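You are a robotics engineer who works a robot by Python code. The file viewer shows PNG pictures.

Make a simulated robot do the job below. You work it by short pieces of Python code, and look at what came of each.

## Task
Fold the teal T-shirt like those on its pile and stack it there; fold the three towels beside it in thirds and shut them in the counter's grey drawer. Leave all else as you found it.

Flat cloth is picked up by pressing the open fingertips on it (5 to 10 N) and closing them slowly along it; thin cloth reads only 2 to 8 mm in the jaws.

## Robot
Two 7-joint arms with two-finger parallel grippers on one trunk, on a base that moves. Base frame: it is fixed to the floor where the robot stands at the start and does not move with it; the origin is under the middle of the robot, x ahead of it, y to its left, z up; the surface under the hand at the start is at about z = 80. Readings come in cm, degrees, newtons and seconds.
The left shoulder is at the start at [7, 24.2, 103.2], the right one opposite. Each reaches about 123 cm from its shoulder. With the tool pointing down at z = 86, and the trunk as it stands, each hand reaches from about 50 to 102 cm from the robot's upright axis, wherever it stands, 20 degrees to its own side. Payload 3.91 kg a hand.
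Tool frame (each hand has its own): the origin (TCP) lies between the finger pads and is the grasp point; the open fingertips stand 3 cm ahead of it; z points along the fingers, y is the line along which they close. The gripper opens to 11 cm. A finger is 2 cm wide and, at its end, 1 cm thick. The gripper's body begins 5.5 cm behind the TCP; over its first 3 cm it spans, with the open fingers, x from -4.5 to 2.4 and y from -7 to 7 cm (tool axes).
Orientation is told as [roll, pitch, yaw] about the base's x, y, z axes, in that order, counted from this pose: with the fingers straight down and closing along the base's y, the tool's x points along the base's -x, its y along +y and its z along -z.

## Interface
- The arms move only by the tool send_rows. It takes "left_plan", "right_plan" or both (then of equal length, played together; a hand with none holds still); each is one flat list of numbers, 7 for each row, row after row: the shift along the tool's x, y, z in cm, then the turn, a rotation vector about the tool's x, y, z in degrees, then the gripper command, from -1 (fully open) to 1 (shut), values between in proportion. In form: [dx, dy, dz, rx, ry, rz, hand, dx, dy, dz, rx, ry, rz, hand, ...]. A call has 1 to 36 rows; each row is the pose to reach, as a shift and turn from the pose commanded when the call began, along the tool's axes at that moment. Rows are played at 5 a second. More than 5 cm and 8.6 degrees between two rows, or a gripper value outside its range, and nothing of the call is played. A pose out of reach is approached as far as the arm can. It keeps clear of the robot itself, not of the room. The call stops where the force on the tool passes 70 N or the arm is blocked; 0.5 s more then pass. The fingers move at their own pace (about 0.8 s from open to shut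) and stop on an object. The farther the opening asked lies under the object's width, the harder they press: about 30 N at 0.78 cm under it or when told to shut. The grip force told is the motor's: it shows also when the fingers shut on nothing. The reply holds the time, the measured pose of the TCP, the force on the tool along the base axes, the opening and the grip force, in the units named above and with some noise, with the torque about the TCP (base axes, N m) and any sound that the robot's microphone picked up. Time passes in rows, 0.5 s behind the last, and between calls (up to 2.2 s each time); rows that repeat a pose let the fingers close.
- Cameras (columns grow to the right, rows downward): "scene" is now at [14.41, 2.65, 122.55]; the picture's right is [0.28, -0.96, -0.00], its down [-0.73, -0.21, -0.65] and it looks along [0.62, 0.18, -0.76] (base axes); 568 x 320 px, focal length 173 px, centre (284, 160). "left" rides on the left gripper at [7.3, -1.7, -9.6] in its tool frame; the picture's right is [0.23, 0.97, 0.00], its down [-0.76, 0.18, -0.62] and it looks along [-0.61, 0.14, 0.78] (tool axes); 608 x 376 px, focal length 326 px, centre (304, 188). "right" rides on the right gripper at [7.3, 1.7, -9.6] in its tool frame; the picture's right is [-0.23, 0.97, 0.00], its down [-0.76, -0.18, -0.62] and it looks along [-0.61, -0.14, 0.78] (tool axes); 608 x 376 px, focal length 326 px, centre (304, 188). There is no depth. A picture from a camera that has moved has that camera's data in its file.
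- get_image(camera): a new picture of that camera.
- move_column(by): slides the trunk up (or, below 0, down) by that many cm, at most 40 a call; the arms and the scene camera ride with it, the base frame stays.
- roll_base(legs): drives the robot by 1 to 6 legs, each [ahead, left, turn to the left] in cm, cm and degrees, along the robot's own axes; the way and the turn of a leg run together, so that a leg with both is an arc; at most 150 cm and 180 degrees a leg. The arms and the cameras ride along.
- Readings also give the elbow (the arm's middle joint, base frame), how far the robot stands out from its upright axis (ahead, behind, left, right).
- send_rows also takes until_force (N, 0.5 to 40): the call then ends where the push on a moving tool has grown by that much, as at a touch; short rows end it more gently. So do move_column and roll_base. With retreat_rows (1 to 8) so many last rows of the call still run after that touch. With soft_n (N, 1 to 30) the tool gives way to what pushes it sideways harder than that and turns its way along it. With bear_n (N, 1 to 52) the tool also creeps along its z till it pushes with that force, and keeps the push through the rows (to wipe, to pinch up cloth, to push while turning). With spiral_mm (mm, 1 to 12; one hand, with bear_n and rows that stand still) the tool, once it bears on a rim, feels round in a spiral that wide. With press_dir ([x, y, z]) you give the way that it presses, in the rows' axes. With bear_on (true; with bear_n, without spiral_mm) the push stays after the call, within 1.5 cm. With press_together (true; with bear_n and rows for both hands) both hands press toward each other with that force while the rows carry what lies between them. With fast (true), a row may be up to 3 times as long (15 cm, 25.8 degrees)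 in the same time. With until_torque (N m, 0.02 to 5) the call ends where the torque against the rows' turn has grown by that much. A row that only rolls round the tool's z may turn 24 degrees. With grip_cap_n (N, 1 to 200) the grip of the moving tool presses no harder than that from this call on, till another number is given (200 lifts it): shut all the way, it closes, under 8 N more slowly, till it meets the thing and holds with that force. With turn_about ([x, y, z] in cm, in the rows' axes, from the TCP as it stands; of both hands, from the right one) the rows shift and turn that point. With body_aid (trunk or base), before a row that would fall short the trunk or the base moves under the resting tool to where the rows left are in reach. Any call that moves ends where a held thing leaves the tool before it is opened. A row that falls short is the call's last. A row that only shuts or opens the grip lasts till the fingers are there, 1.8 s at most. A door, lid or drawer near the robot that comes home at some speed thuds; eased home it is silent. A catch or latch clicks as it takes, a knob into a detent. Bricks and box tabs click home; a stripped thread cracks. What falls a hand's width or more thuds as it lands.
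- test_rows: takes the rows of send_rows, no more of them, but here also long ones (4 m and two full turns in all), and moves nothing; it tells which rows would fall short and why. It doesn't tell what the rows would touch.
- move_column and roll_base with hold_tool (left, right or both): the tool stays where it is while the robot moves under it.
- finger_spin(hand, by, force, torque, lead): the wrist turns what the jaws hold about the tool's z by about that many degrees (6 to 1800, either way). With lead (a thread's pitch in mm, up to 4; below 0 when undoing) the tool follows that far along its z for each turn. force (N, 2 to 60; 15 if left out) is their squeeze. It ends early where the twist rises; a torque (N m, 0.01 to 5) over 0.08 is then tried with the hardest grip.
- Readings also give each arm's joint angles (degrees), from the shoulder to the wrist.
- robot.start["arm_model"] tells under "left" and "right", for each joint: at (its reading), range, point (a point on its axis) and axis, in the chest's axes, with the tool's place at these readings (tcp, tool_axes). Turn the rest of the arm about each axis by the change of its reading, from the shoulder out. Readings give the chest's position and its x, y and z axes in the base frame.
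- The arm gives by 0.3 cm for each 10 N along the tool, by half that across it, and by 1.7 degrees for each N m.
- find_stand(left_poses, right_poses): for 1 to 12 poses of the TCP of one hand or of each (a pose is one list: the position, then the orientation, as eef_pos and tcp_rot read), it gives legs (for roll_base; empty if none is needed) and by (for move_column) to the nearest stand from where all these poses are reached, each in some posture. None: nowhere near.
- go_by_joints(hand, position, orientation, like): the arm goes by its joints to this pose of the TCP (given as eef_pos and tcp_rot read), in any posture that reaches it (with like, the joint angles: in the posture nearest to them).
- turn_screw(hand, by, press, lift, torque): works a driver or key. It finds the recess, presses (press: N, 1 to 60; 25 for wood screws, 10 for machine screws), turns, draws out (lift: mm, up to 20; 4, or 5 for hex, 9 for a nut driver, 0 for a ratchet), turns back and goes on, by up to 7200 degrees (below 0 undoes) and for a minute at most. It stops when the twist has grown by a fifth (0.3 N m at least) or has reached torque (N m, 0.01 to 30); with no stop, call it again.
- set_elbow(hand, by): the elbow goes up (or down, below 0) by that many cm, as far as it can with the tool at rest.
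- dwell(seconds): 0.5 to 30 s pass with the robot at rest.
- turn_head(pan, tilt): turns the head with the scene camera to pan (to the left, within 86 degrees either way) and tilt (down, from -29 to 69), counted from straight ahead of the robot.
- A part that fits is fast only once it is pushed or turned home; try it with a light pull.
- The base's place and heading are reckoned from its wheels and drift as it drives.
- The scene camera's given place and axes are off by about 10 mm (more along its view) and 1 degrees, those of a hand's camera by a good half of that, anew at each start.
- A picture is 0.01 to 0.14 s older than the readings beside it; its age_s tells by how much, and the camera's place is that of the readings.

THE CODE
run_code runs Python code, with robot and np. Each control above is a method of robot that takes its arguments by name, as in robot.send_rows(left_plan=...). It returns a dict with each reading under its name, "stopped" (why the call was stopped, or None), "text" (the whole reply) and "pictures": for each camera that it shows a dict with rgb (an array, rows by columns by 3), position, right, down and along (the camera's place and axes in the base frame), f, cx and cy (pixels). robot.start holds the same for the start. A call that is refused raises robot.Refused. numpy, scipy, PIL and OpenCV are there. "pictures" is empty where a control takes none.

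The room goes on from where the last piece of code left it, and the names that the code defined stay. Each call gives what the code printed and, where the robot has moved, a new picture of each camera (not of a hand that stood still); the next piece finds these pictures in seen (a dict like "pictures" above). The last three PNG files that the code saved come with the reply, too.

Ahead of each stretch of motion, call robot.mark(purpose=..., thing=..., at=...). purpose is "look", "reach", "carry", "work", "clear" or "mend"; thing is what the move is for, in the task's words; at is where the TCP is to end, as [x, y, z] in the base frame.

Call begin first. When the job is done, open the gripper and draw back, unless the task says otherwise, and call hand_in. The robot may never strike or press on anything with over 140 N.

Request:
begin()

```text
The code runs in /workdir/runs/start0.
clock: 0.0
left_eef_pos: [49.91, 40.27, 82.02]
left_tcp_rot: [0.0, 0.1, 0.0]
left_ft_force: [0.0, 0.0, 0.0]
left_torque: [0.0, 0.0, 0.0]
left_gripper_width: 11.0
left_grasp_force: 0.1
left_joint angles: [25.5, 76.6, -22.4, 137.2, 84.1, -101.2, 52.0]
left_elbow: [16.1, 76.5, 92.1]
right_eef_pos: [85.88, -22.11, 90.64]
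right_tcp_rot: [-0.1, 0.1, 0.0]
right_ft_force: [0.0, 0.0, 0.0]
right_torque: [0.0, 0.0, 0.0]
right_gripper_width: 11.0
right_grasp_force: 0.1
right_joint angles: [90.8, 41.6, -83.4, 90.8, 90.4, -96.8, 49.3]
right_elbow: [49.9, -57.4, 104.2]
trunk travel left (down, up): [-47.7, 46.3]
robot x, y, heading: [0.21, -0.04, 0.2]
stands out: [92.0, 27.0, 86.0, 66.0]
chest position: [0.84, 0.16, 103.1]
chest axes: [[1.0, 0.0, -0.0082], [0.0, 1.0, -0.0016], [0.0082, 0.0016, 1.0]]
head pan, tilt: [16.3, 49.2]
at 0 s; pictures: scene, right, left
```

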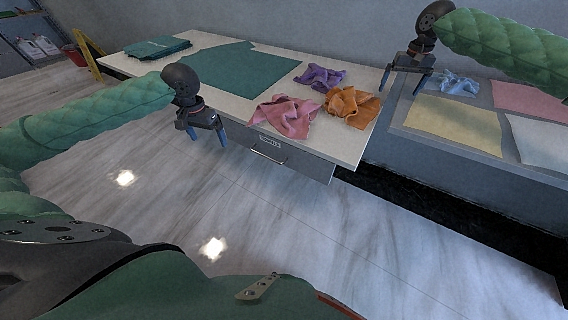

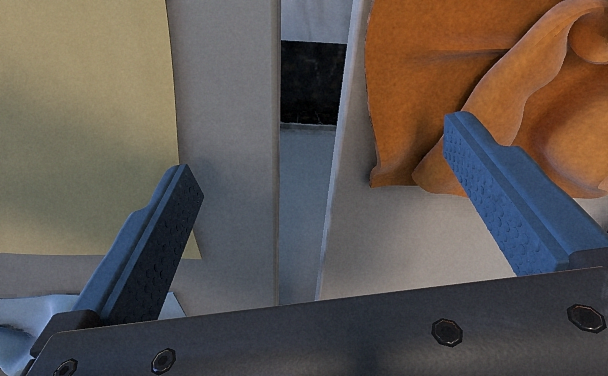

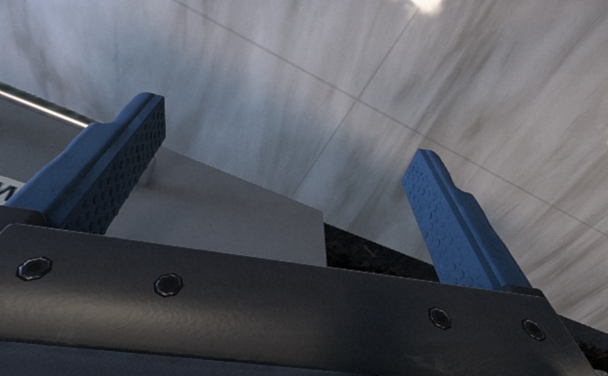

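```python
import numpy as np, cv2, json
from PIL import Image
from scipy.spatial.transform import Rotation as Rot
print(robot.start.keys())
print(robot.start['text'])
print(json.dumps(robot.start['arm_model'],default=lambda o:o.tolist()))
P=robot.start['pictures']
for k in P: print(k,{a:b for a,b in P[k].items() if a!='rgb'})
def up(p,name,s=3,box=None):
    im=p['rgb'] if isinstance(p,dict) else p
    if box: im=im[box[1]:box[3],box[0]:box[2]]
    Image.fromarray(cv2.resize(np.ascontiguousarray(im),None,fx=s,fy=s,interpolation=cv2.INTER_CUBIC)).save(name)
up(P['scene'],'a.png',3)
up(P['scene'],'b.png',5,(80,10,400,200))
print([m for m in dir(robot) if not m.startswith('_')])
```

```text
dict_keys(['stopped', 'text', 'clock', 'left_eef_pos', 'left_tcp_rot', 'left_ft_force', 'left_torque', 'left_gripper_width', 'left_grasp_force', 'left_joint angles', 'left_elbow', 'right_eef_pos', 'right_tcp_rot', 'right_ft_force', 'right_torque', 'right_gripper_width', 'right_grasp_force', 'right_joint angles', 'right_elbow', 'trunk travel left (down, up)', 'robot x, y, heading', 'stands out', 'chest position', 'chest axes', 'head pan, tilt', 'pictures', 'arm_model'])
clock: 0.0
left_eef_pos: [49.91, 40.27, 82.02]
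left_tcp_rot: [0.0, 0.1, 0.0]
left_ft_force: [0.0, 0.0, 0.0]
left_torque: [0.0, 0.0, 0.0]
left_gripper_width: 11.0
left_grasp_force: 0.1
left_joint angles: [25.5, 76.6, -22.4, 137.2, 84.1, -101.2, 52.0]
left_elbow: [16.1, 76.5, 92.1]
right_eef_pos: [85.88, -22.11, 90.64]
right_tcp_rot: [-0.1, 0.1, 0.0]
right_ft_force: [0.0, 0.0, 0.0]
right_torque: [0.0, 0.0, 0.0]
right_gripper_width: 11.0
right_grasp_force: 0.1
right_joint angles: [90.8, 41.6, -83.4, 90.8, 90.4, -96.8, 49.3]
right_elbow: [49.9, -57.4, 104.2]
trunk travel left (down, up): [-47.7, 46.3]
robot x, y, heading: [0.21, -0.04, 0.2]
stands out: [92.0, 27.0, 86.0, 66.0]
chest position: [0.84, 0.16, 103.1]
chest axes: [[1.0, 0.0, -0.0082], [0.0, 1.0, -0.0016], [0.0082, 0.0016, 1.0]]
head pan, tilt: [16.3, 49.2]
{"left": {"at": [25.54, 76.58, -22.43, 137.18, 84.06, -101.23, 52.03], "range": [[-66.0, 170.0], [-23.0, 147.0], [-147.0, 147.0], [2.0, 144.0], [-164.0, 164.0], [-115.0, 115.0], [-172.0, 172.0]], "point": [[6.16, 15.43, 0.15], [6.16, 24.09, 0.16], [7.81, 39.87, -3.2], [15.35, 76.38, -10.77], [27.91, 66.23, -7.9], [48.3, 39.96, -1.09], [48.37, 39.98, -6.59]], "axis": [[0.0, -1.0, -0.0016], [0.8988, -0.0007, 0.4384], [-0.1018, -0.973, 0.2071], [0.0513, -0.2131, -0.9757], [-0.6006, 0.7739, -0.2006], [-0.7883, -0.6152, -0.0131], [-0.014, -0.0033, 0.9999]], "slides": [false, false, false, false, false, false, false], "tcp": [48.56, 40.02, -20.08], "tool_axes": [[-0.9999, 0.0001, -0.014], [0.0001, 1.0, 0.0033], [0.014, 0.0033, -0.9999]]}, "right": {"at": [90.75, 41.58, -83.4, 90.81, 90.36, -96.81, 49.26], "range": [[-66.0, 170.0], [-23.0, 147.0], [-147.0, 147.0], [2.0, 144.0], [-164.0, 164.0], [-115.0, 115.0], [-172.0, 172.0]], "point": [[6.16, -15.75, 0.1], [6.16, -24.41, 0.09], [18.29, -35.18, 0.33], [49.04, -57.54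, 1.37], [62.17, -47.95, 3.51], [84.1, -22.42, 7.92], [84.19, -22.41, 2.42]], "axis": [[0.0, -1.0, -0.0016], [0.0213, 0.0016, -0.9998], [0.7479, -0.6637, 0.0149], [-0.0974, -0.0875, 0.9914], [0.646, 0.7522, 0.1299], [0.7577, -0.6526, 0.0106], [0.0154, 0.0017, -0.9999]], "slides": [false, false, false, false, false, false, false], "tcp": [84.39, -22.39, -11.08], "tool_axes": [[-0.9999, 0.0, -0.0154], [0.0, 1.0, 0.0017], [0.0154, 0.0017, -0.9999]]}}
scene {'position': array([ 14.41,   2.65, 122.55]), 'right': array([ 2.807e-01, -9.598e-01, -8.000e-04]), 'down': array([-0.7314, -0.2134, -0.6476]), 'along': array([ 0.6214,  0.1824, -0.7619]), 'f': 173.1, 'cx': 284.0, 'cy': 160.0, 'age_s': 0.048}
right {'position': array([ 78.66, -20.3 , 100.25]), 'right': array([ 0.227 ,  0.9739, -0.002 ]), 'down': array([ 0.7619, -0.1763,  0.6233]), 'along': array([ 0.6066, -0.143 , -0.782 ]), 'f': 326.2, 'cx': 304.0, 'cy': 188.0, 'age_s': 0.039}
left {'position': array([42.73, 38.58, 91.57]), 'right': array([-2.272e-01,  9.739e-01,  1.000e-04]), 'down': array([0.7627, 0.1779, 0.6218]), 'along': array([ 0.6056,  0.1413, -0.7832]), 'f': 326.2, 'cx': 304.0, 'cy': 188.0, 'age_s': 0.024}
['Refused', 'start']
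at 0 s; pictures: a.png, b.png
```

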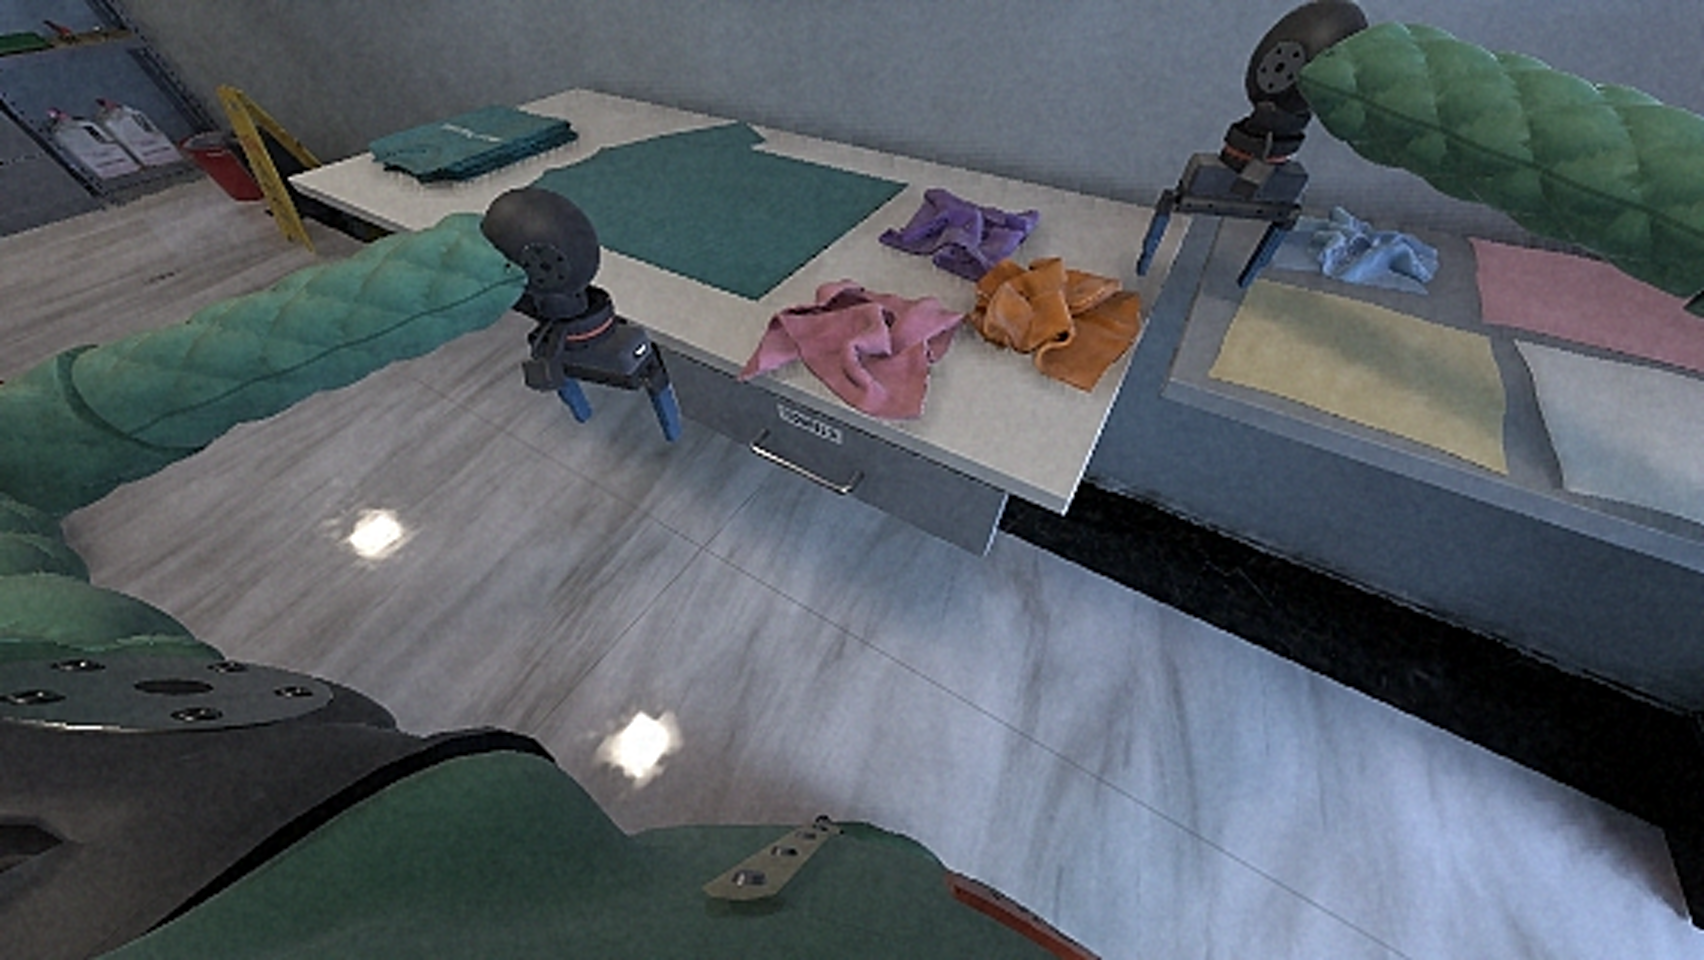

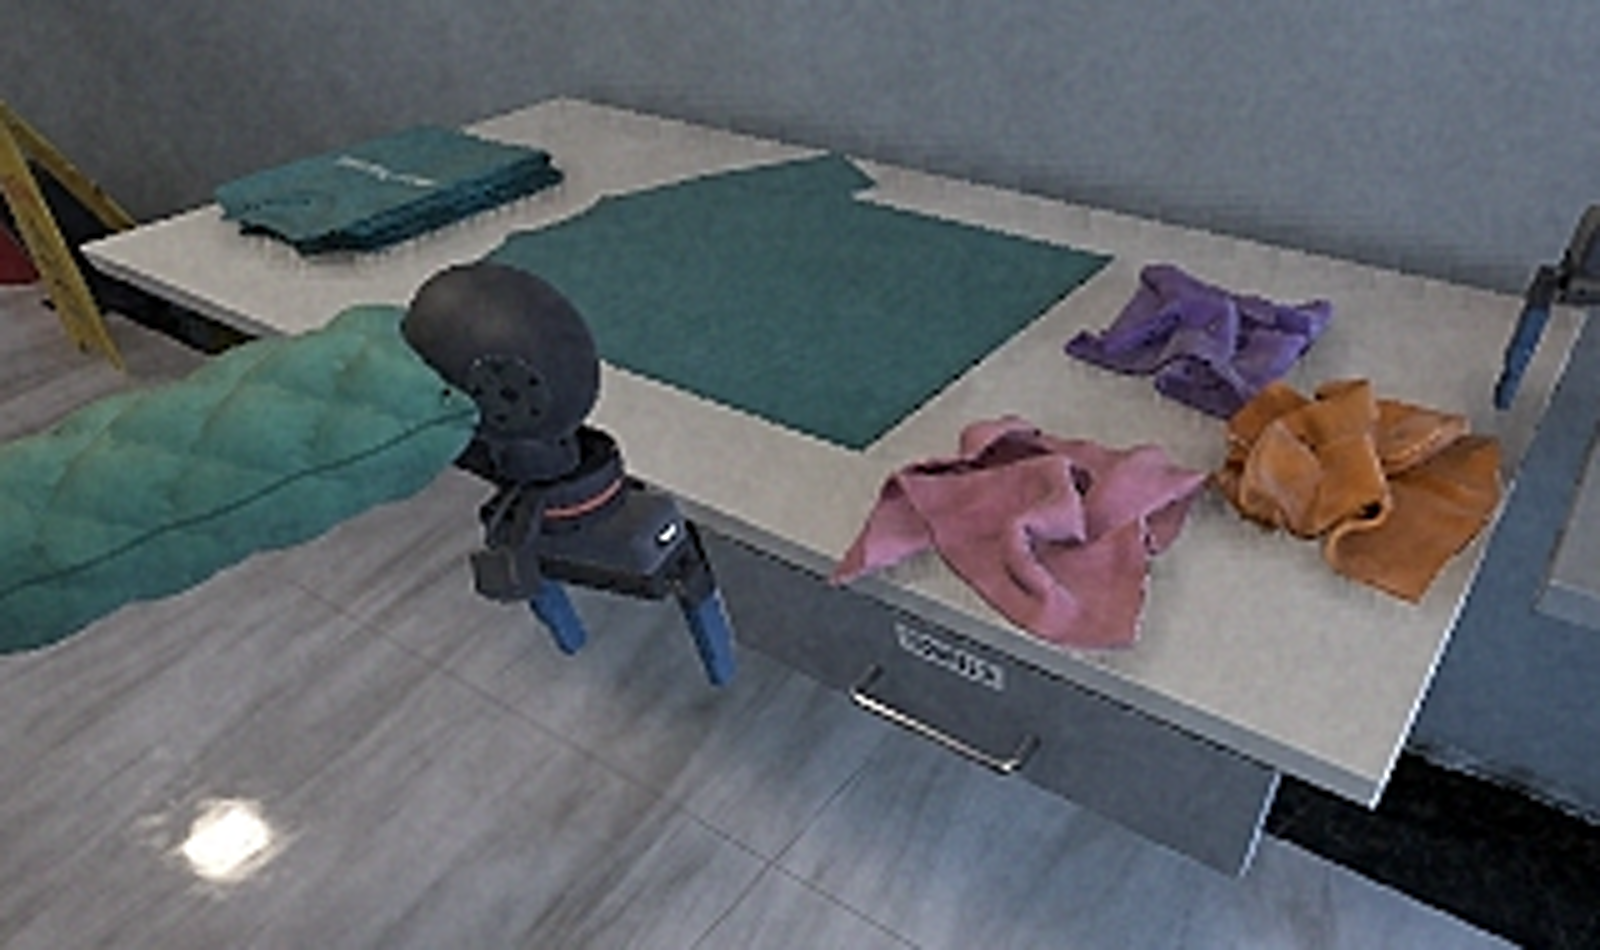

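```python
def ray(p,u,v):
    d=p['along']+p['right']*(u-p['cx'])/p['f']+p['down']*(v-p['cy'])/p['f']
    return d/np.linalg.norm(d)
def hit(p,u,v,z=80):
    d=ray(p,u,v); return p['position']+d*(z-p['position'][2])/d[2]
def proj(p,X):
    X=np.asarray(X,float)-p['position']
    w=X@p['along']
    return np.stack([p['cx']+p['f']*(X@p['right'])/w,p['cy']+p['f']*(X@p['down'])/w],-1),w
def ortho(p,x0,x1,y0,y1,z=80,s=6,name=None,grid=10):
    # up = +x, left = +y
    xs=x1-(np.arange(int((x1-x0)*s))+.5)/s; ys=y1-(np.arange(int((y1-y0)*s))+.5)/s
    X,Y=np.meshgrid(xs,ys,indexing='ij')
    uv,w=proj(p,np.stack([X,Y,np.full_like(X,z)],-1))
    uv[w<=1]=-100
    im=cv2.remap(np.ascontiguousarray(p['rgb']),(uv[...,0]-.5).astype(np.float32),(uv[...,1]-.5).astype(np.float32),cv2.INTER_CUBIC)
    if grid:
        ov=im.copy()
        for x in np.arange(np.ceil(x0/grid)*grid,x1,grid):
            r=int((x1-x)*s); cv2.line(ov,(0,r),(im.shape[1],r),(255,255,0),1)
        for y in np.arange(np.ceil(y0/grid)*grid,y1,grid):
            c=int((y1-y)*s); cv2.line(ov,(c,0),(c,im.shape[0]),(255,255,0),1)
        im=cv2.addWeighted(im,.75,ov,.25,0)
        for x in np.arange(np.ceil(x0/grid)*grid,x1,grid):
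            cv2.putText(im,'%d'%x,(2,int((x1-x)*s)-2),0,.45,(255,255,0),1)
        for y in np.arange(np.ceil(y0/grid)*grid,y1,grid):
            cv2.putText(im,'%d'%y,(int((y1-y)*s)+2,12),0,.45,(255,255,0),1)
    if name: Image.fromarray(im).save(name)
    return im
def snap(cam,n=6):
    ps=[robot.get_image(camera=cam)['pictures'][cam] for _ in range(n)]
    p=dict(ps[-1]); p['rgb']=np.mean([q['rgb'].astype(float) for q in ps],0).round().astype(np.uint8)
    return p
r=robot.get_image(camera='scene'); print(r['text'], r.keys())
S0=P['scene']
ortho(S0,30,190,-80,200,80,5,'a.png')
for n,(u,v) in dict(cFR=(1068/3,503/3),cFL=(290/3,180/3),cBL=(578/3,89/3),cBR=(1190/3,215/3),hemN=(757/3,299/3),hemF=(908/3,184/3)).items(): print(n,hit(S0,u,v).round(1))
```

```text
taken dict_keys(['stopped', 'text', 'taken', 'pictures'])
cFR [52.4 -9.5 80. ]
cFL [ 95.8 150.5  80. ]
cBL [173.5 134.6  80. ]
cBR [130.4 -30.2  80. ]
hemN [79.9 37.  80. ]
hemF [130.1  24.4  80. ]
at 0 s; pictures: a.png
```

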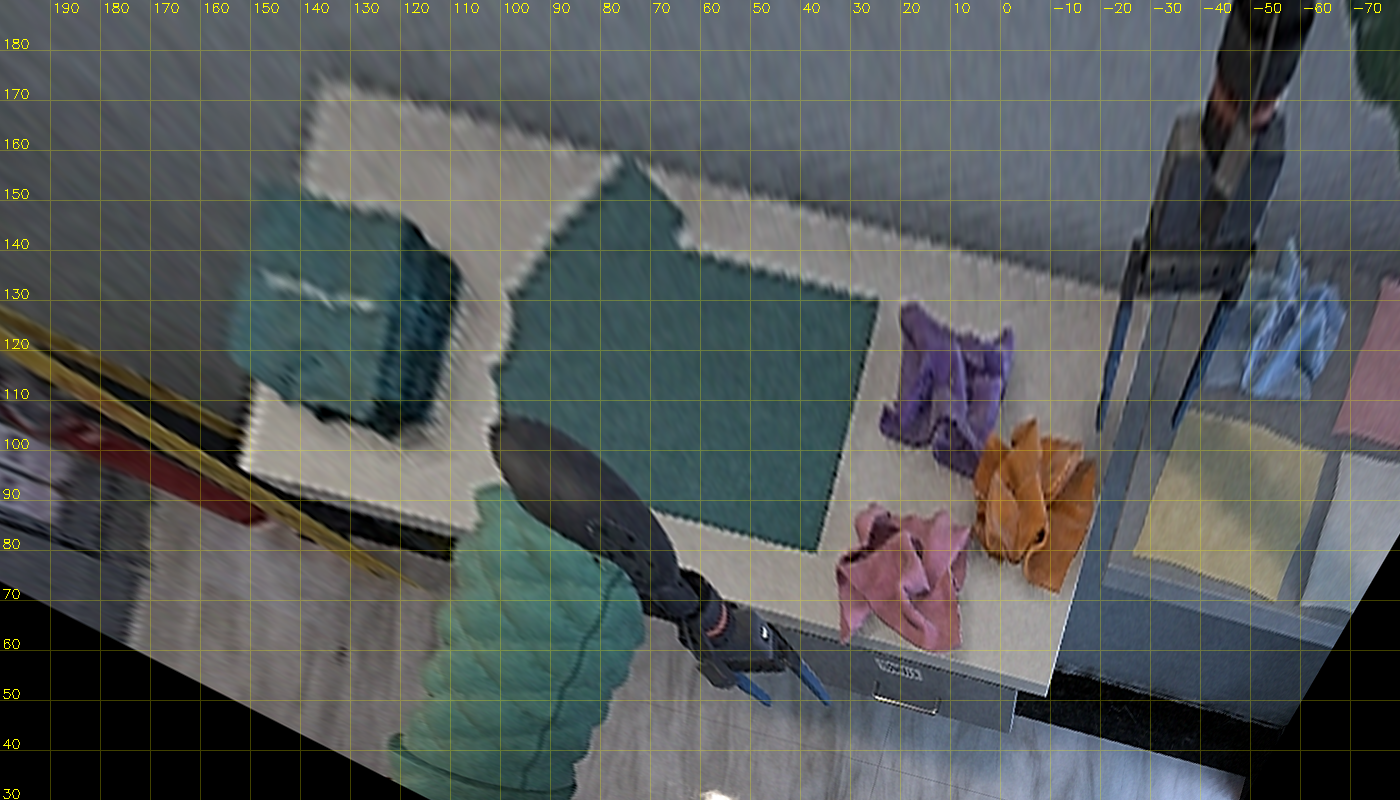

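```python
print('sign foot',hit(S0,310/3,250/3,0).round(0), 'bucket',hit(S0,245/3,198/3,0).round(0))
print('wall base',hit(S0,1200/3,600/3,0).round(0),hit(S0,1600/3,800/3,0).round(0))
robot.mark(purpose='reach',thing='teal T-shirt',at=[49.9,40.3,117])
r=robot.move_column(by=35); print(r['text'])
S1=snap('scene')
up(S1,'a.png',3)
ortho(S1,30,190,-80,200,80,5,'b.png');
```

```text
sign foot [183. 333.  -0.] bucket [221. 428.   0.]
wall base [100. -66.   0.] [  75. -138.    0.]
clock: 4.8
left_eef_pos: [50.03, 40.28, 116.92]
left_tcp_rot: [0.0, 0.2, 0.0]
left_ft_force: [0.3, -0.1, -0.2]
left_torque: [0.0, 0.04, 0.0]
left_gripper_width: 11.0
left_grasp_force: 0.1
left_joint angles: [25.4, 76.8, -22.5, 137.4, 84.2, -101.0, 52.1]
left_elbow: [16.0, 76.6, 127.2]
right_eef_pos: [85.98, -22.0, 125.52]
right_tcp_rot: [-0.1, 0.1, 0.0]
right_ft_force: [-0.3, -0.3, 0.2]
right_torque: [0.04, -0.04, 0.0]
right_gripper_width: 11.0
right_grasp_force: 0.0
right_joint angles: [90.7, 41.7, -83.4, 91.2, 90.4, -96.9, 49.5]
right_elbow: [49.8, -57.5, 139.1]
trunk travel left (down, up): [-82.7, 11.3]
robot x, y, heading: [0.21, -0.04, 0.2]
stands out: [92.0, 27.0, 86.0, 66.0]
chest position: [1.17, 0.22, 138.05]
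chest axes: [[1.0, 0.0, -0.0085], [0.0, 1.0, -0.0016], [0.0085, 0.0016, 1.0]]
head pan, tilt: [16.3, 49.2]
at 5 s; pictures: scene, right, left, a.png, b.png
```

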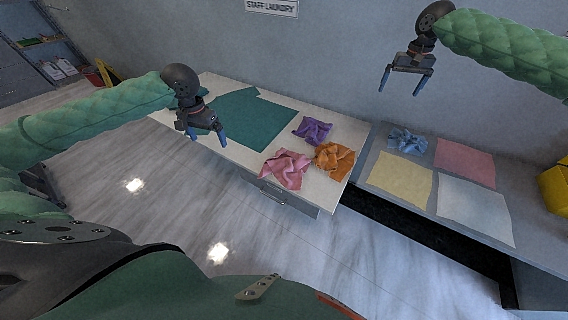

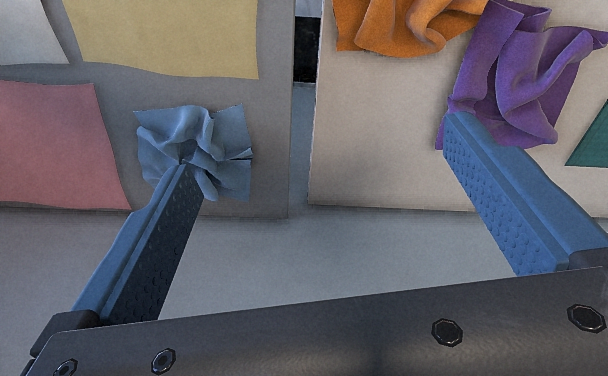

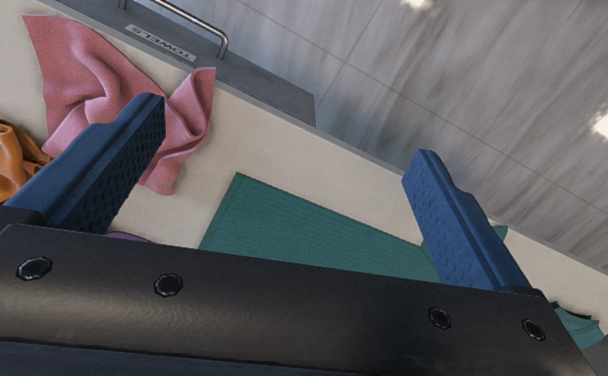

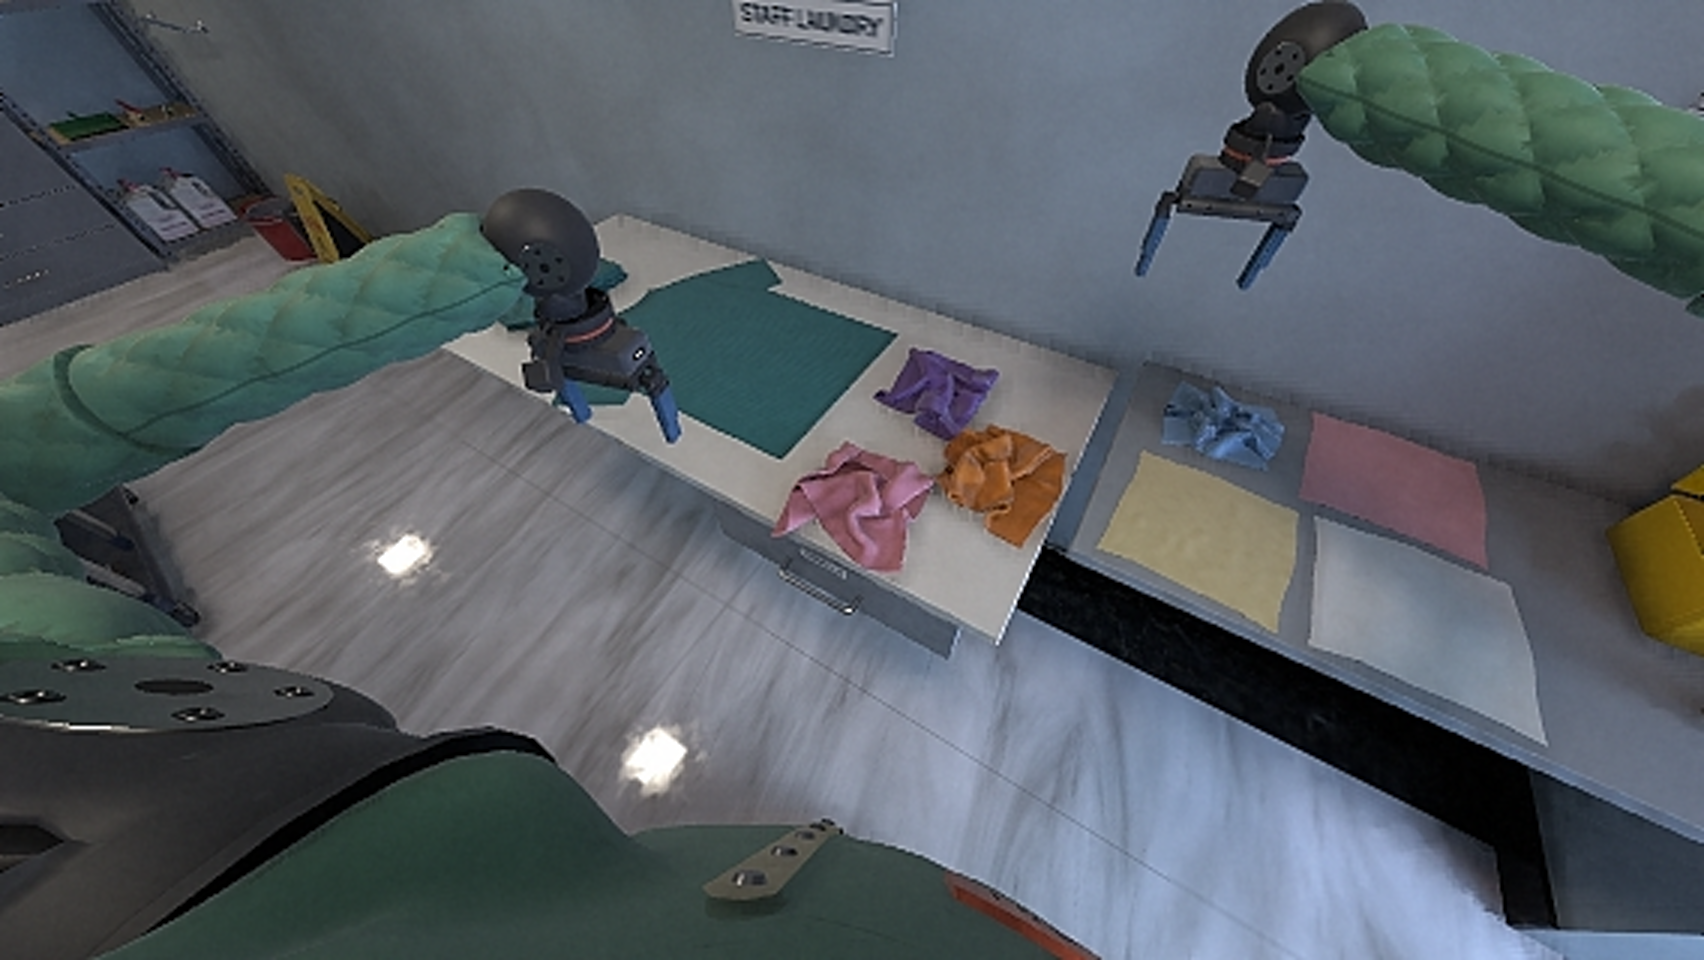

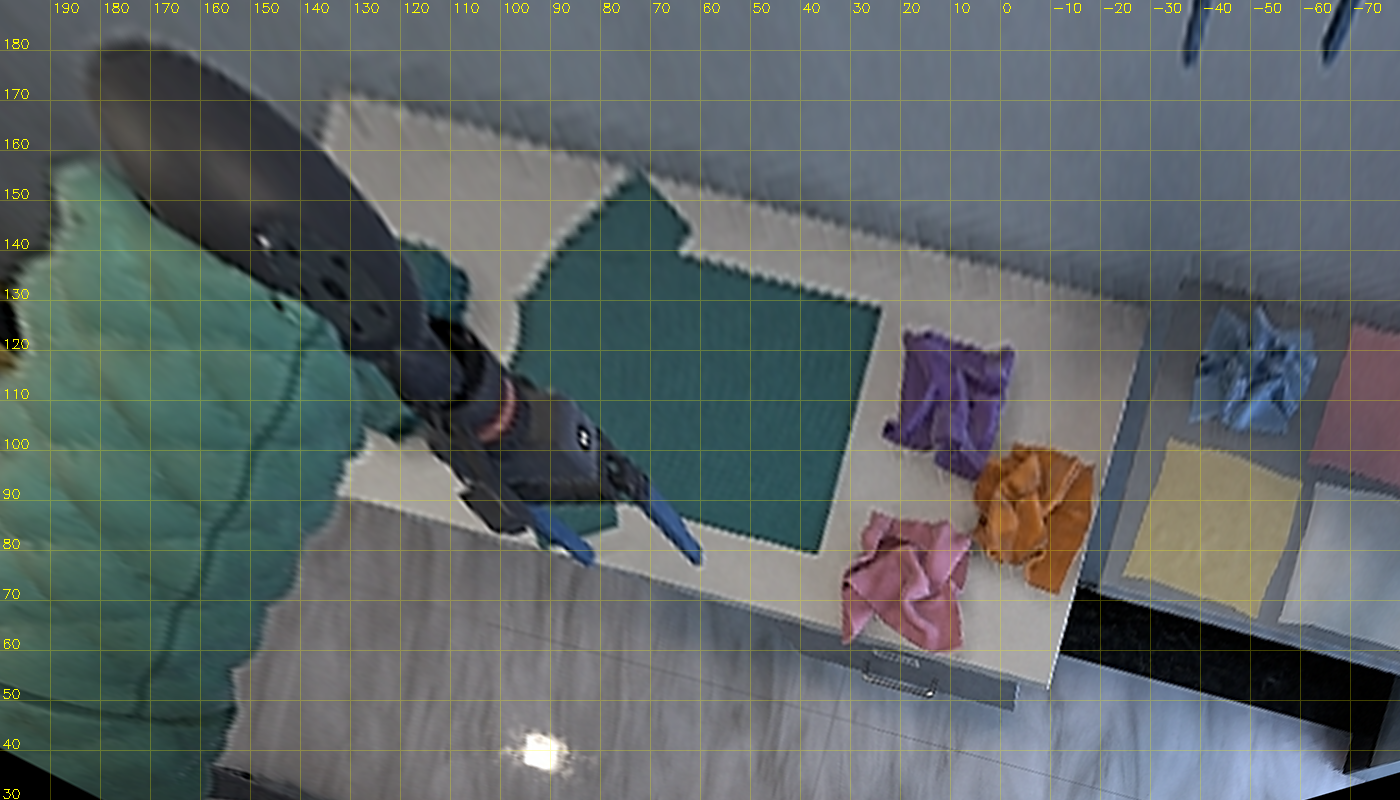

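```python
for u,v in [(195,622),(130,495),(60,520),(90,580)]: print(hit(S1,u/3,v/3,0).round(0))
up(S1,'a.png',8,(0,130,130,240))
L1=snap('left');R1=snap('right')
ortho(L1,50,150,-20,160,80,7,'b.png');
ortho(R1,70,150,-90,50,80,8,'c.png');
```

```text
[ 26. 227.   0.]
[ 57. 308.   0.]
[ 41. 319.   0.]
[ 27. 278.   0.]
at 5 s; pictures: a.png, b.png, c.png
```

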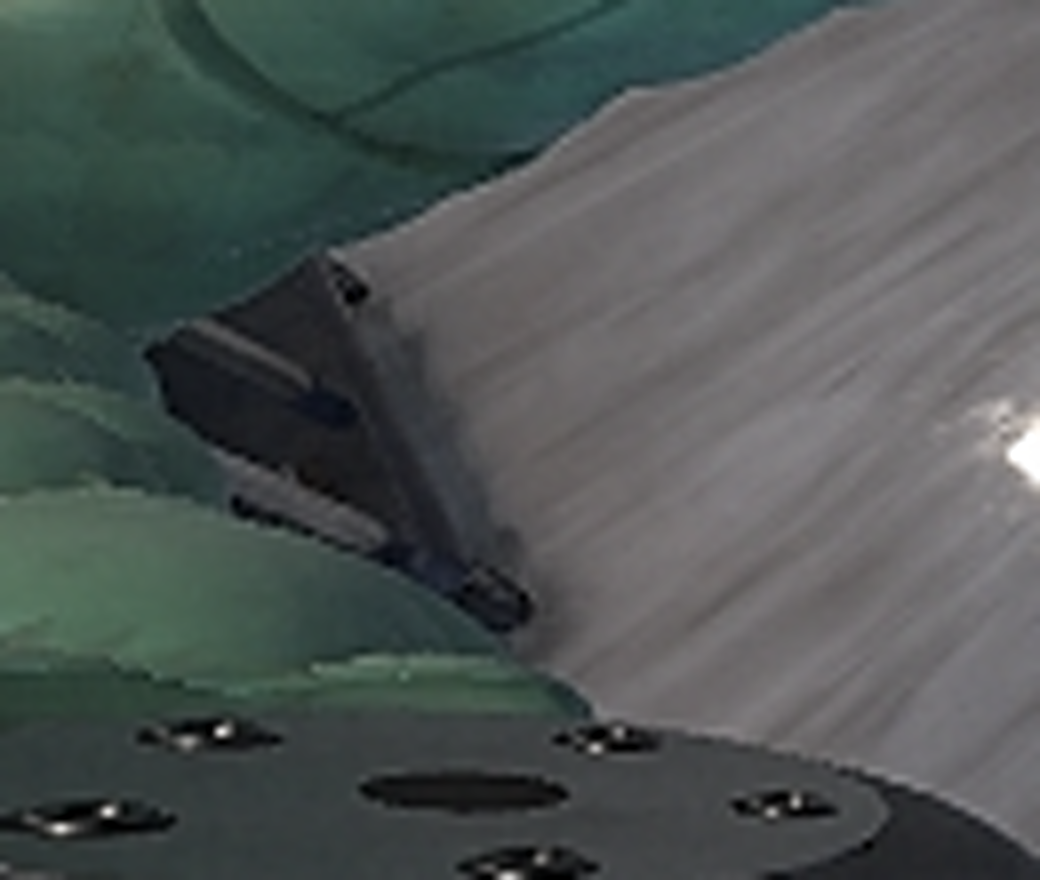

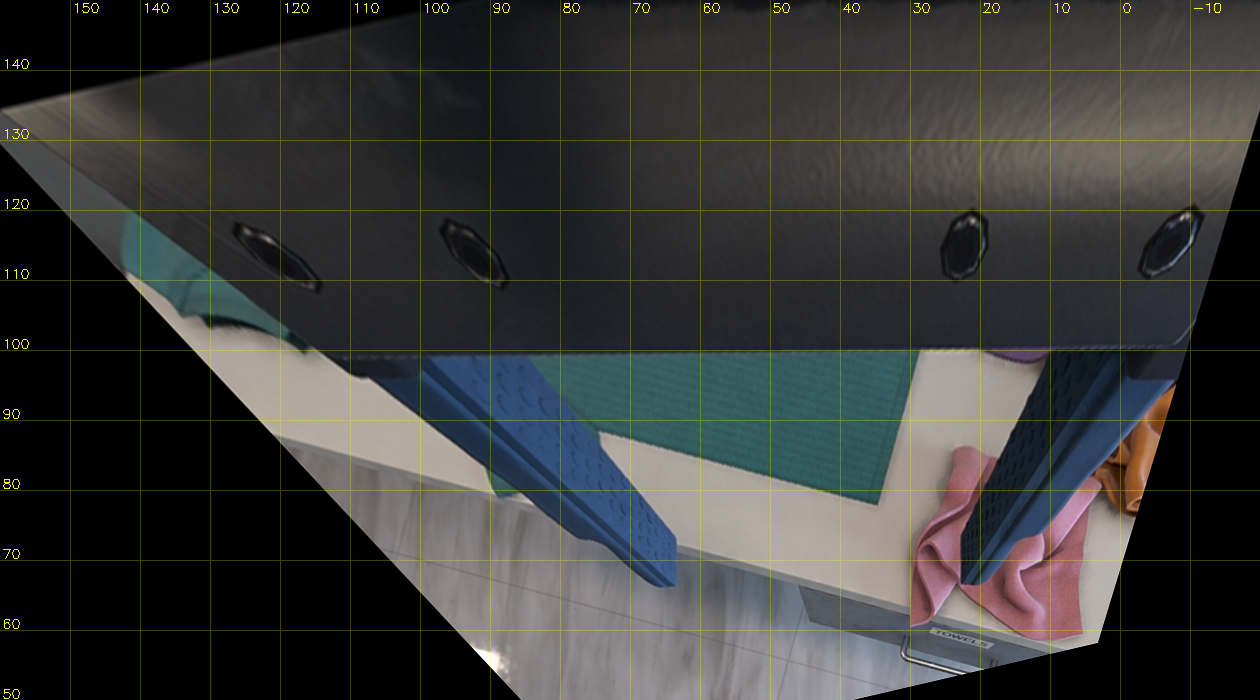

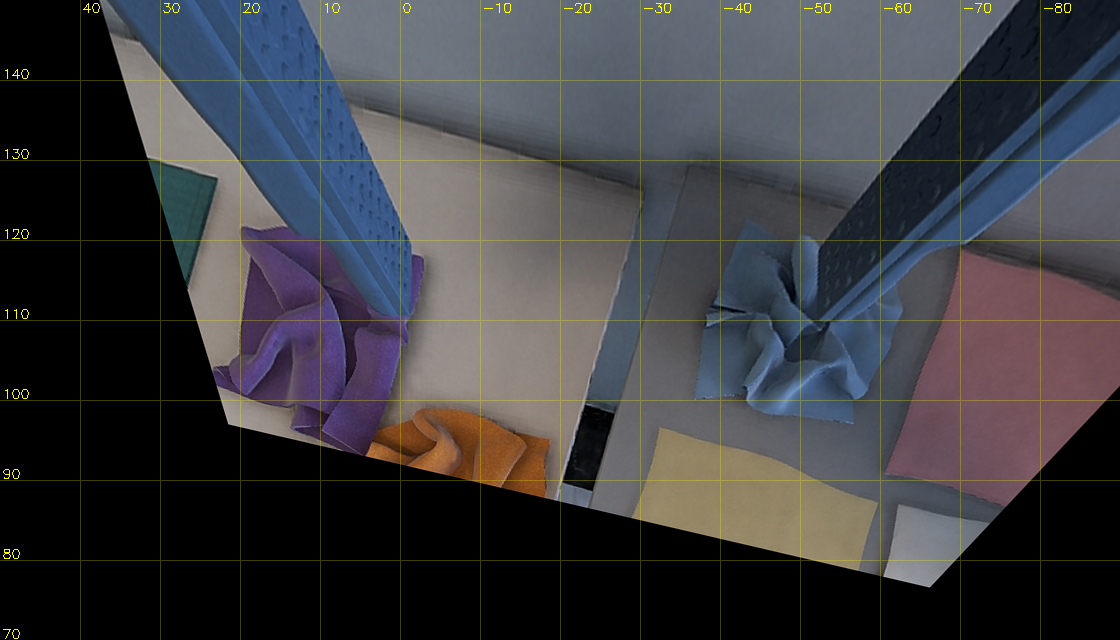

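```python
TH=np.radians(-15.2); O=np.array([51.8,-10.3,0])
def RC(): return Rot.from_euler('z',TH).as_matrix()
def c2w(c): return O+RC()@np.asarray(c,float)
def w2c(w): return RC().T@(np.asarray(w,float)-O)
ST=dict(r)
def upd(r):
    for k,v in r.items():
        if k!='pictures': ST[k]=v
    return r
def leg_to(u,v,dh=0):
    x,y,h=ST['robot x, y, heading']; h=np.radians(h)
    t=c2w([u,v,0])[:2]-[x,y]
    d=np.array([[np.cos(h),np.sin(h)],[-np.sin(h),np.cos(h)]])@t
    th=TH+np.radians(dh)-h
    if abs(th)<1e-4: return [float(d[0]),float(d[1]),0.]
    A=np.array([[np.sin(th),-(1-np.cos(th))],[1-np.cos(th),np.sin(th)]])/th
    a=np.linalg.solve(A,d)
    return [float(a[0]),float(a[1]),float(np.degrees(th))]
lg=leg_to(-36,86); print(lg)
robot.mark(purpose='reach',thing='teal T-shirt',at=c2w([14,126,117]).round(1).tolist())
r=upd(robot.roll_base(legs=[lg])); print(r['text'])
def camC(p):
    q=dict(p); q['position']=w2c(p['position'])
    for k in('right','down','along'): q[k]=RC().T@p[k]
    return q
S=camC(snap('scene')); L=camC(snap('left')); Rr=camC(snap('right'))
up(S,'a.png',3)
ortho(S,-10,90,-10,180,80,8,'b.png');
up(L,'c.png',2)
```

```text
[28.420728690569597, 86.87093641411654, -15.399999999999999]
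clock: 11.0
left_eef_pos: [98.53, 107.68, 116.97]
left_tcp_rot: [0.0, 0.2, -15.0]
left_ft_force: [0.4, 0.0, 0.1]
left_torque: [0.0, 0.05, 0.0]
left_gripper_width: 11.0
left_grasp_force: 0.1
left_joint angles: [25.3, 77.0, -22.3, 137.5, 84.3, -100.9, 52.2]
left_elbow: [75.0, 151.6, 127.4]
right_eef_pos: [117.14, 38.15, 125.61]
right_tcp_rot: [-0.2, 0.1, -15.0]
right_ft_force: [0.0, -0.3, 0.3]
right_torque: [0.04, 0.0, 0.0]
right_gripper_width: 11.0
right_grasp_force: 0.0
right_joint angles: [90.8, 41.7, -83.4, 91.2, 90.4, -96.9, 49.5]
right_elbow: [73.0, 13.2, 139.1]
trunk travel left (down, up): [-82.6, 11.4]
robot x, y, heading: [39.94, 81.98, -14.9]
stands out: [92.0, 27.0, 86.0, 66.0]
chest position: [41.02, 81.6, 138.06]
chest axes: [[0.9658, -0.2592, -0.0084], [0.2592, 0.9658, -0.0018], [0.0086, -0.0004, 1.0]]
head pan, tilt: [16.3, 49.2]
at 11 s; pictures: scene, right, left, a.png, b.png, c.png
```

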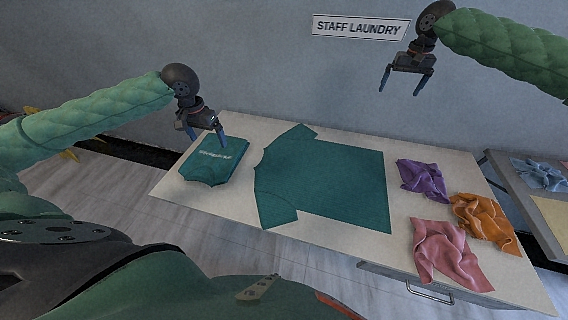

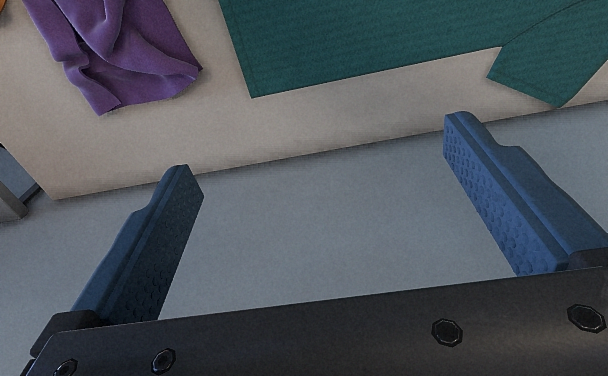

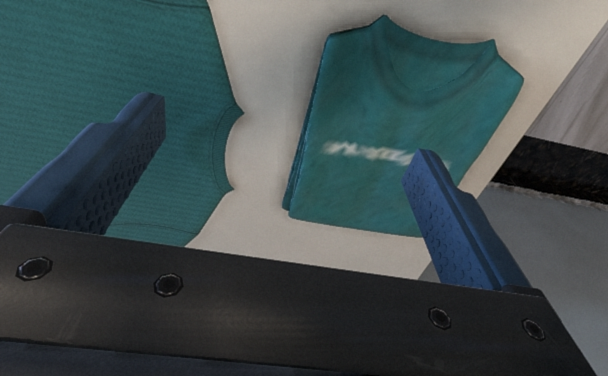

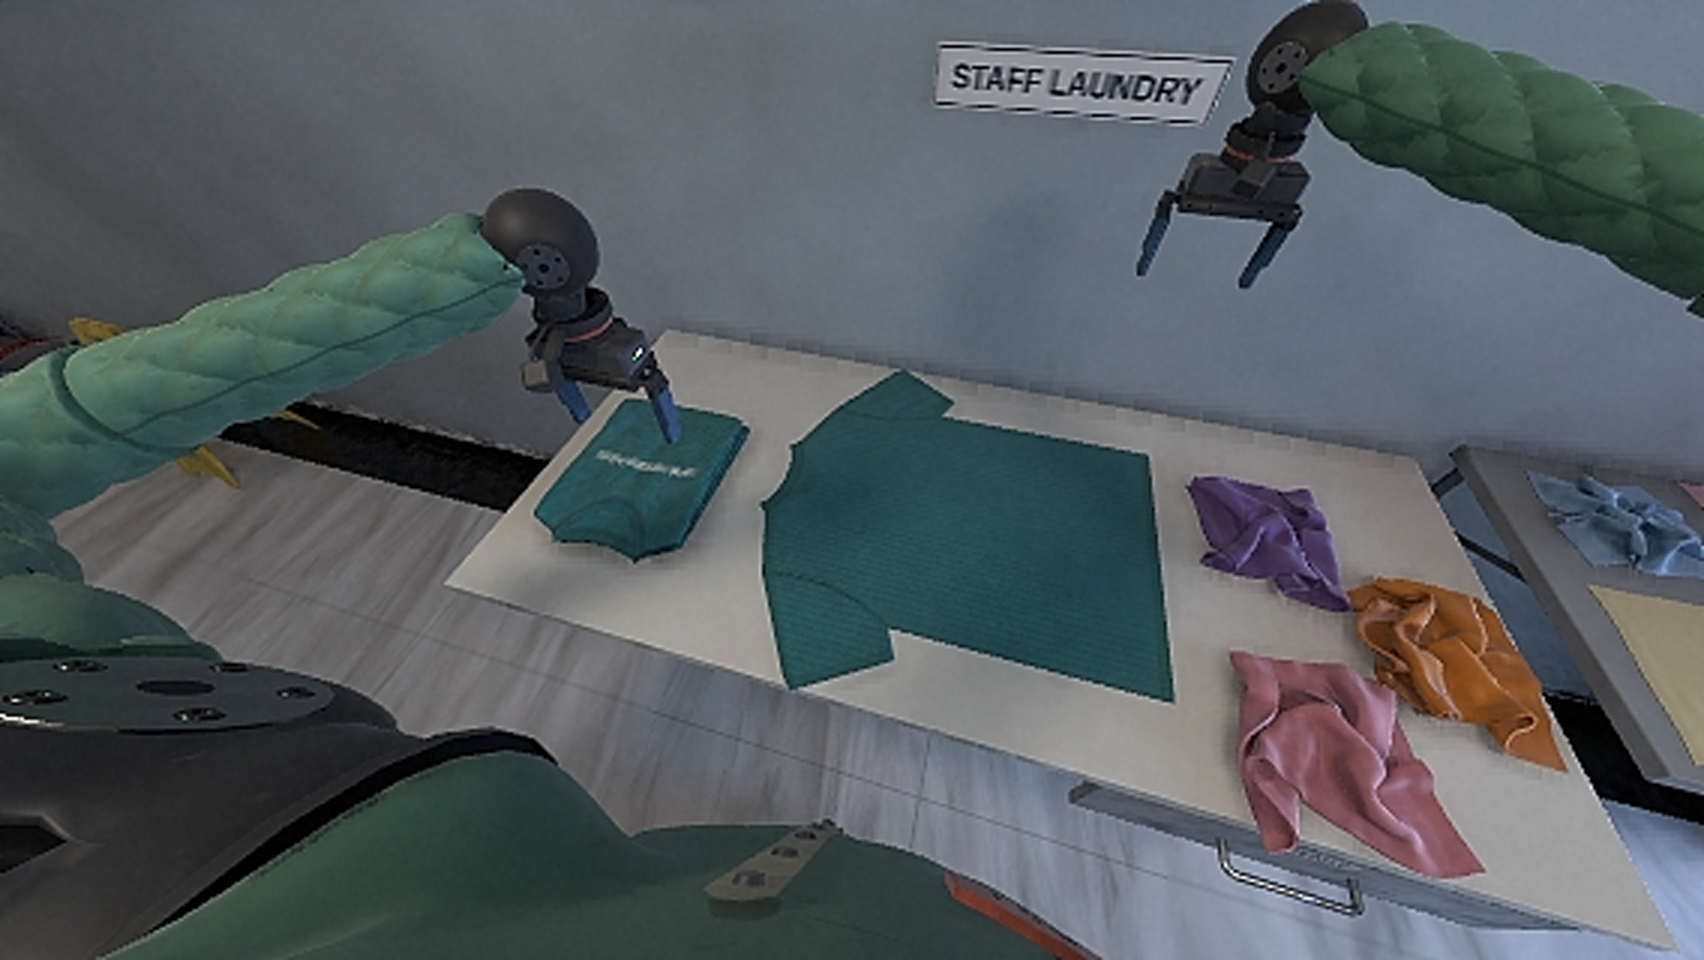

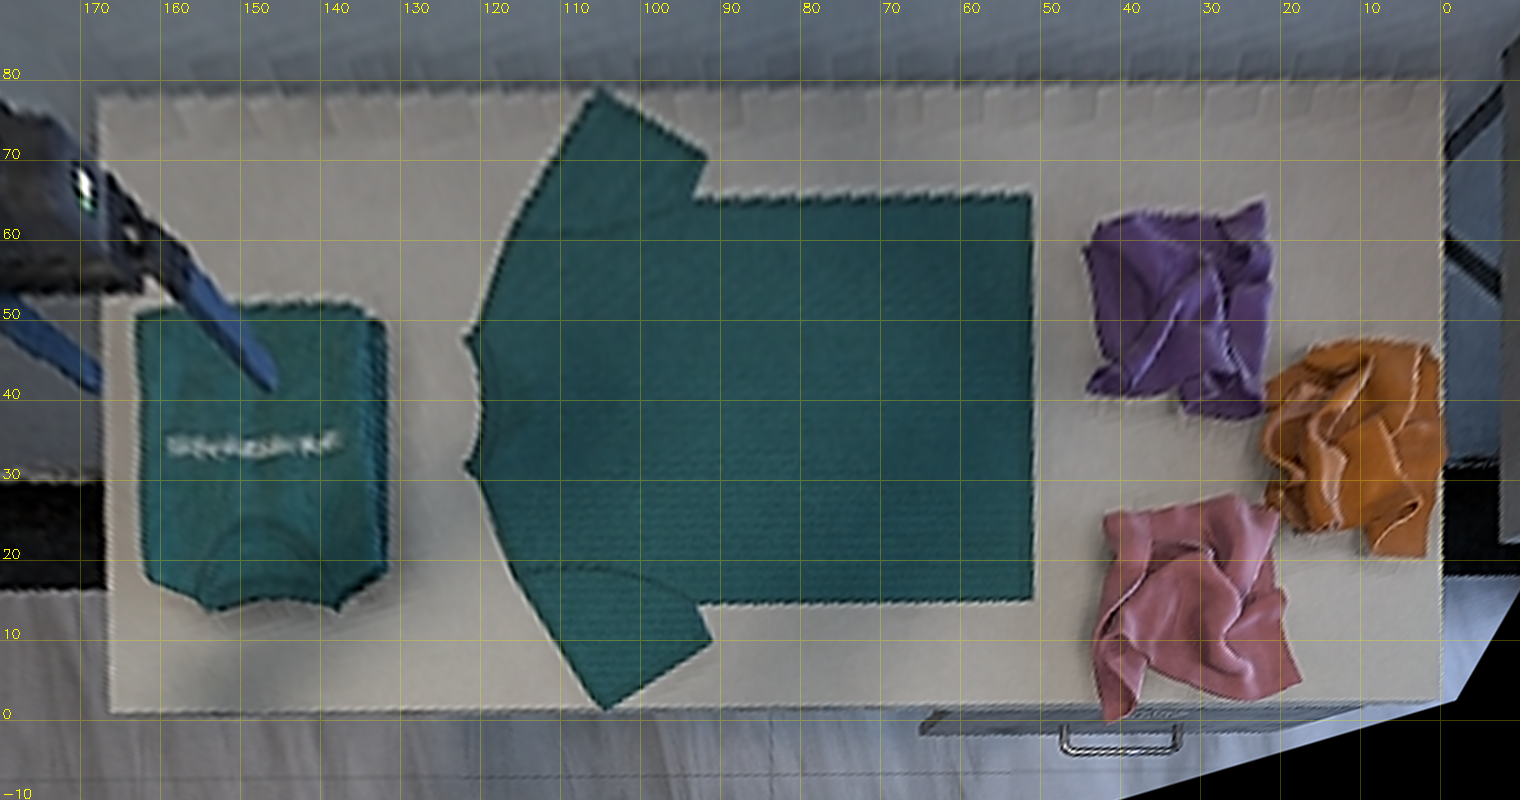

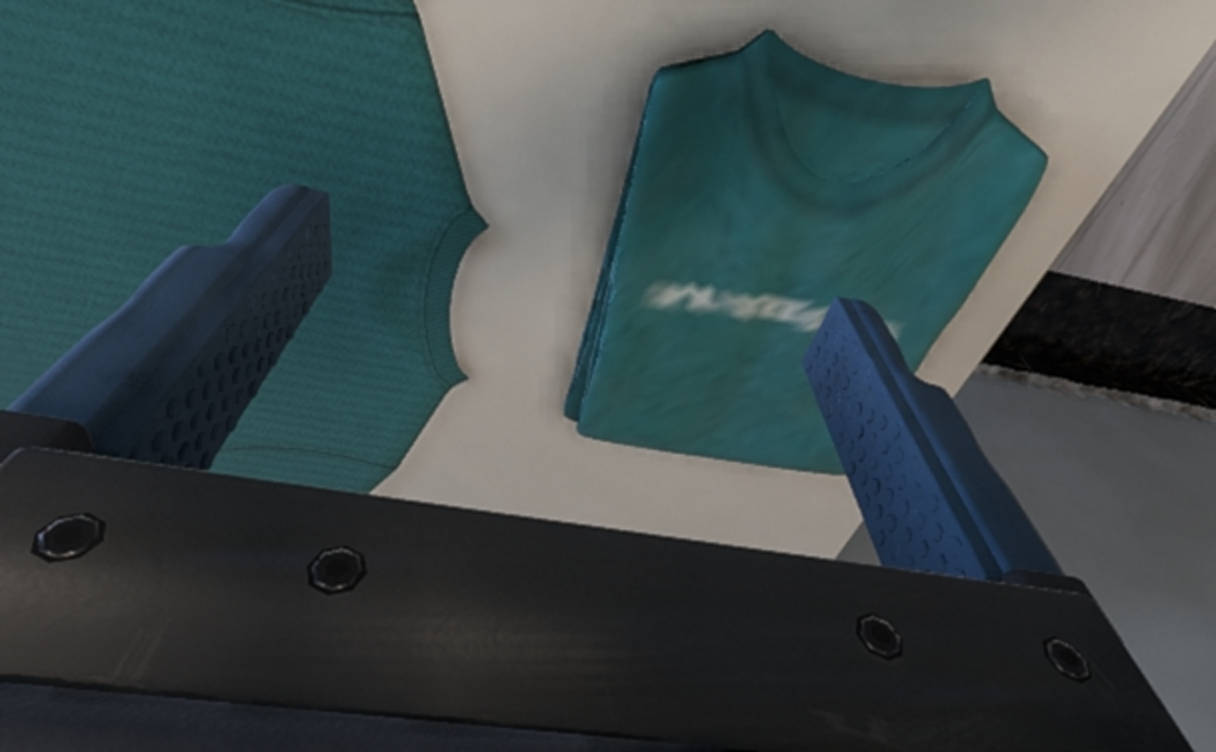

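```python
def tri(*obs):
    A=np.zeros((3,3));b=np.zeros(3)
    for p,u,v in obs:
        d=ray(p,u,v);M=np.eye(3)-np.outer(d,d);A+=M;b+=M@p['position']
    X=np.linalg.solve(A,b)
    return X.round(2),[round(float(np.linalg.norm(np.cross(X-p['position'],ray(p,u,v)))),2) for p,u,v in obs]
print('collar R',tri((S,637/3,562/3),(L,769/2,30/2)))
print('collar L',tri((S,553/3,541/3),(L,988/2,78/2)))
print('shoulder L',tri((S,535/3,513/3),(L,1047/2,157/2)))
print('shoulder R',tri((S,683/3,546/3),(L,657/2,70/2)))
print('far R',tri((S,742/3,420/3),(L,580/2,433/2)))
print('neck near',tri((S,762/3,505/3),(L,488/2,226/2)))
print('neck far',tri((S,791/3,445/3),(L,467/2,379/2)))
print('hem far',tri((S,1149/3,455/3),(Rr,252,98)))
print('sleeve tip',tri((S,905/3,369/3),(Rr,560,108)))
print('sleeve low',tri((S,953/3,402/3),(Rr,487,77)))
ortho(L,0,70,100,175,80,12,'a.png',5);ortho(L,0,70,100,175,85,12,'b.png',5);ortho(Rr,40,85,0,125,80,12,'c.png',5);
```

```text
collar R (array([ 12.58, 135.64,  82.86]), [0.02, 0.02])
collar L (array([ 11.4 , 149.24,  85.1 ]), [0.57, 0.57])
shoulder L (array([ 14.55, 154.46,  86.71]), [0.49, 0.49])
shoulder R (array([ 16.37, 129.25,  84.39]), [0.47, 0.47])
far R (array([ 45.07, 130.83,  86.45]), [0.5, 0.5])
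neck near (array([ 29.62, 120.6 ,  82.41]), [0.19, 0.19])
neck far (array([ 44.35, 120.58,  82.99]), [0.55, 0.55])
hem far (array([63.05, 51.96, 82.41]), [0.11, 0.11])
sleeve tip (array([ 77.77, 104.51,  80.85]), [0.24, 0.24])
sleeve low (array([69.24, 91.52, 80.73]), [0.49, 0.49])
at 11 s; pictures: a.png, b.png, c.png
```

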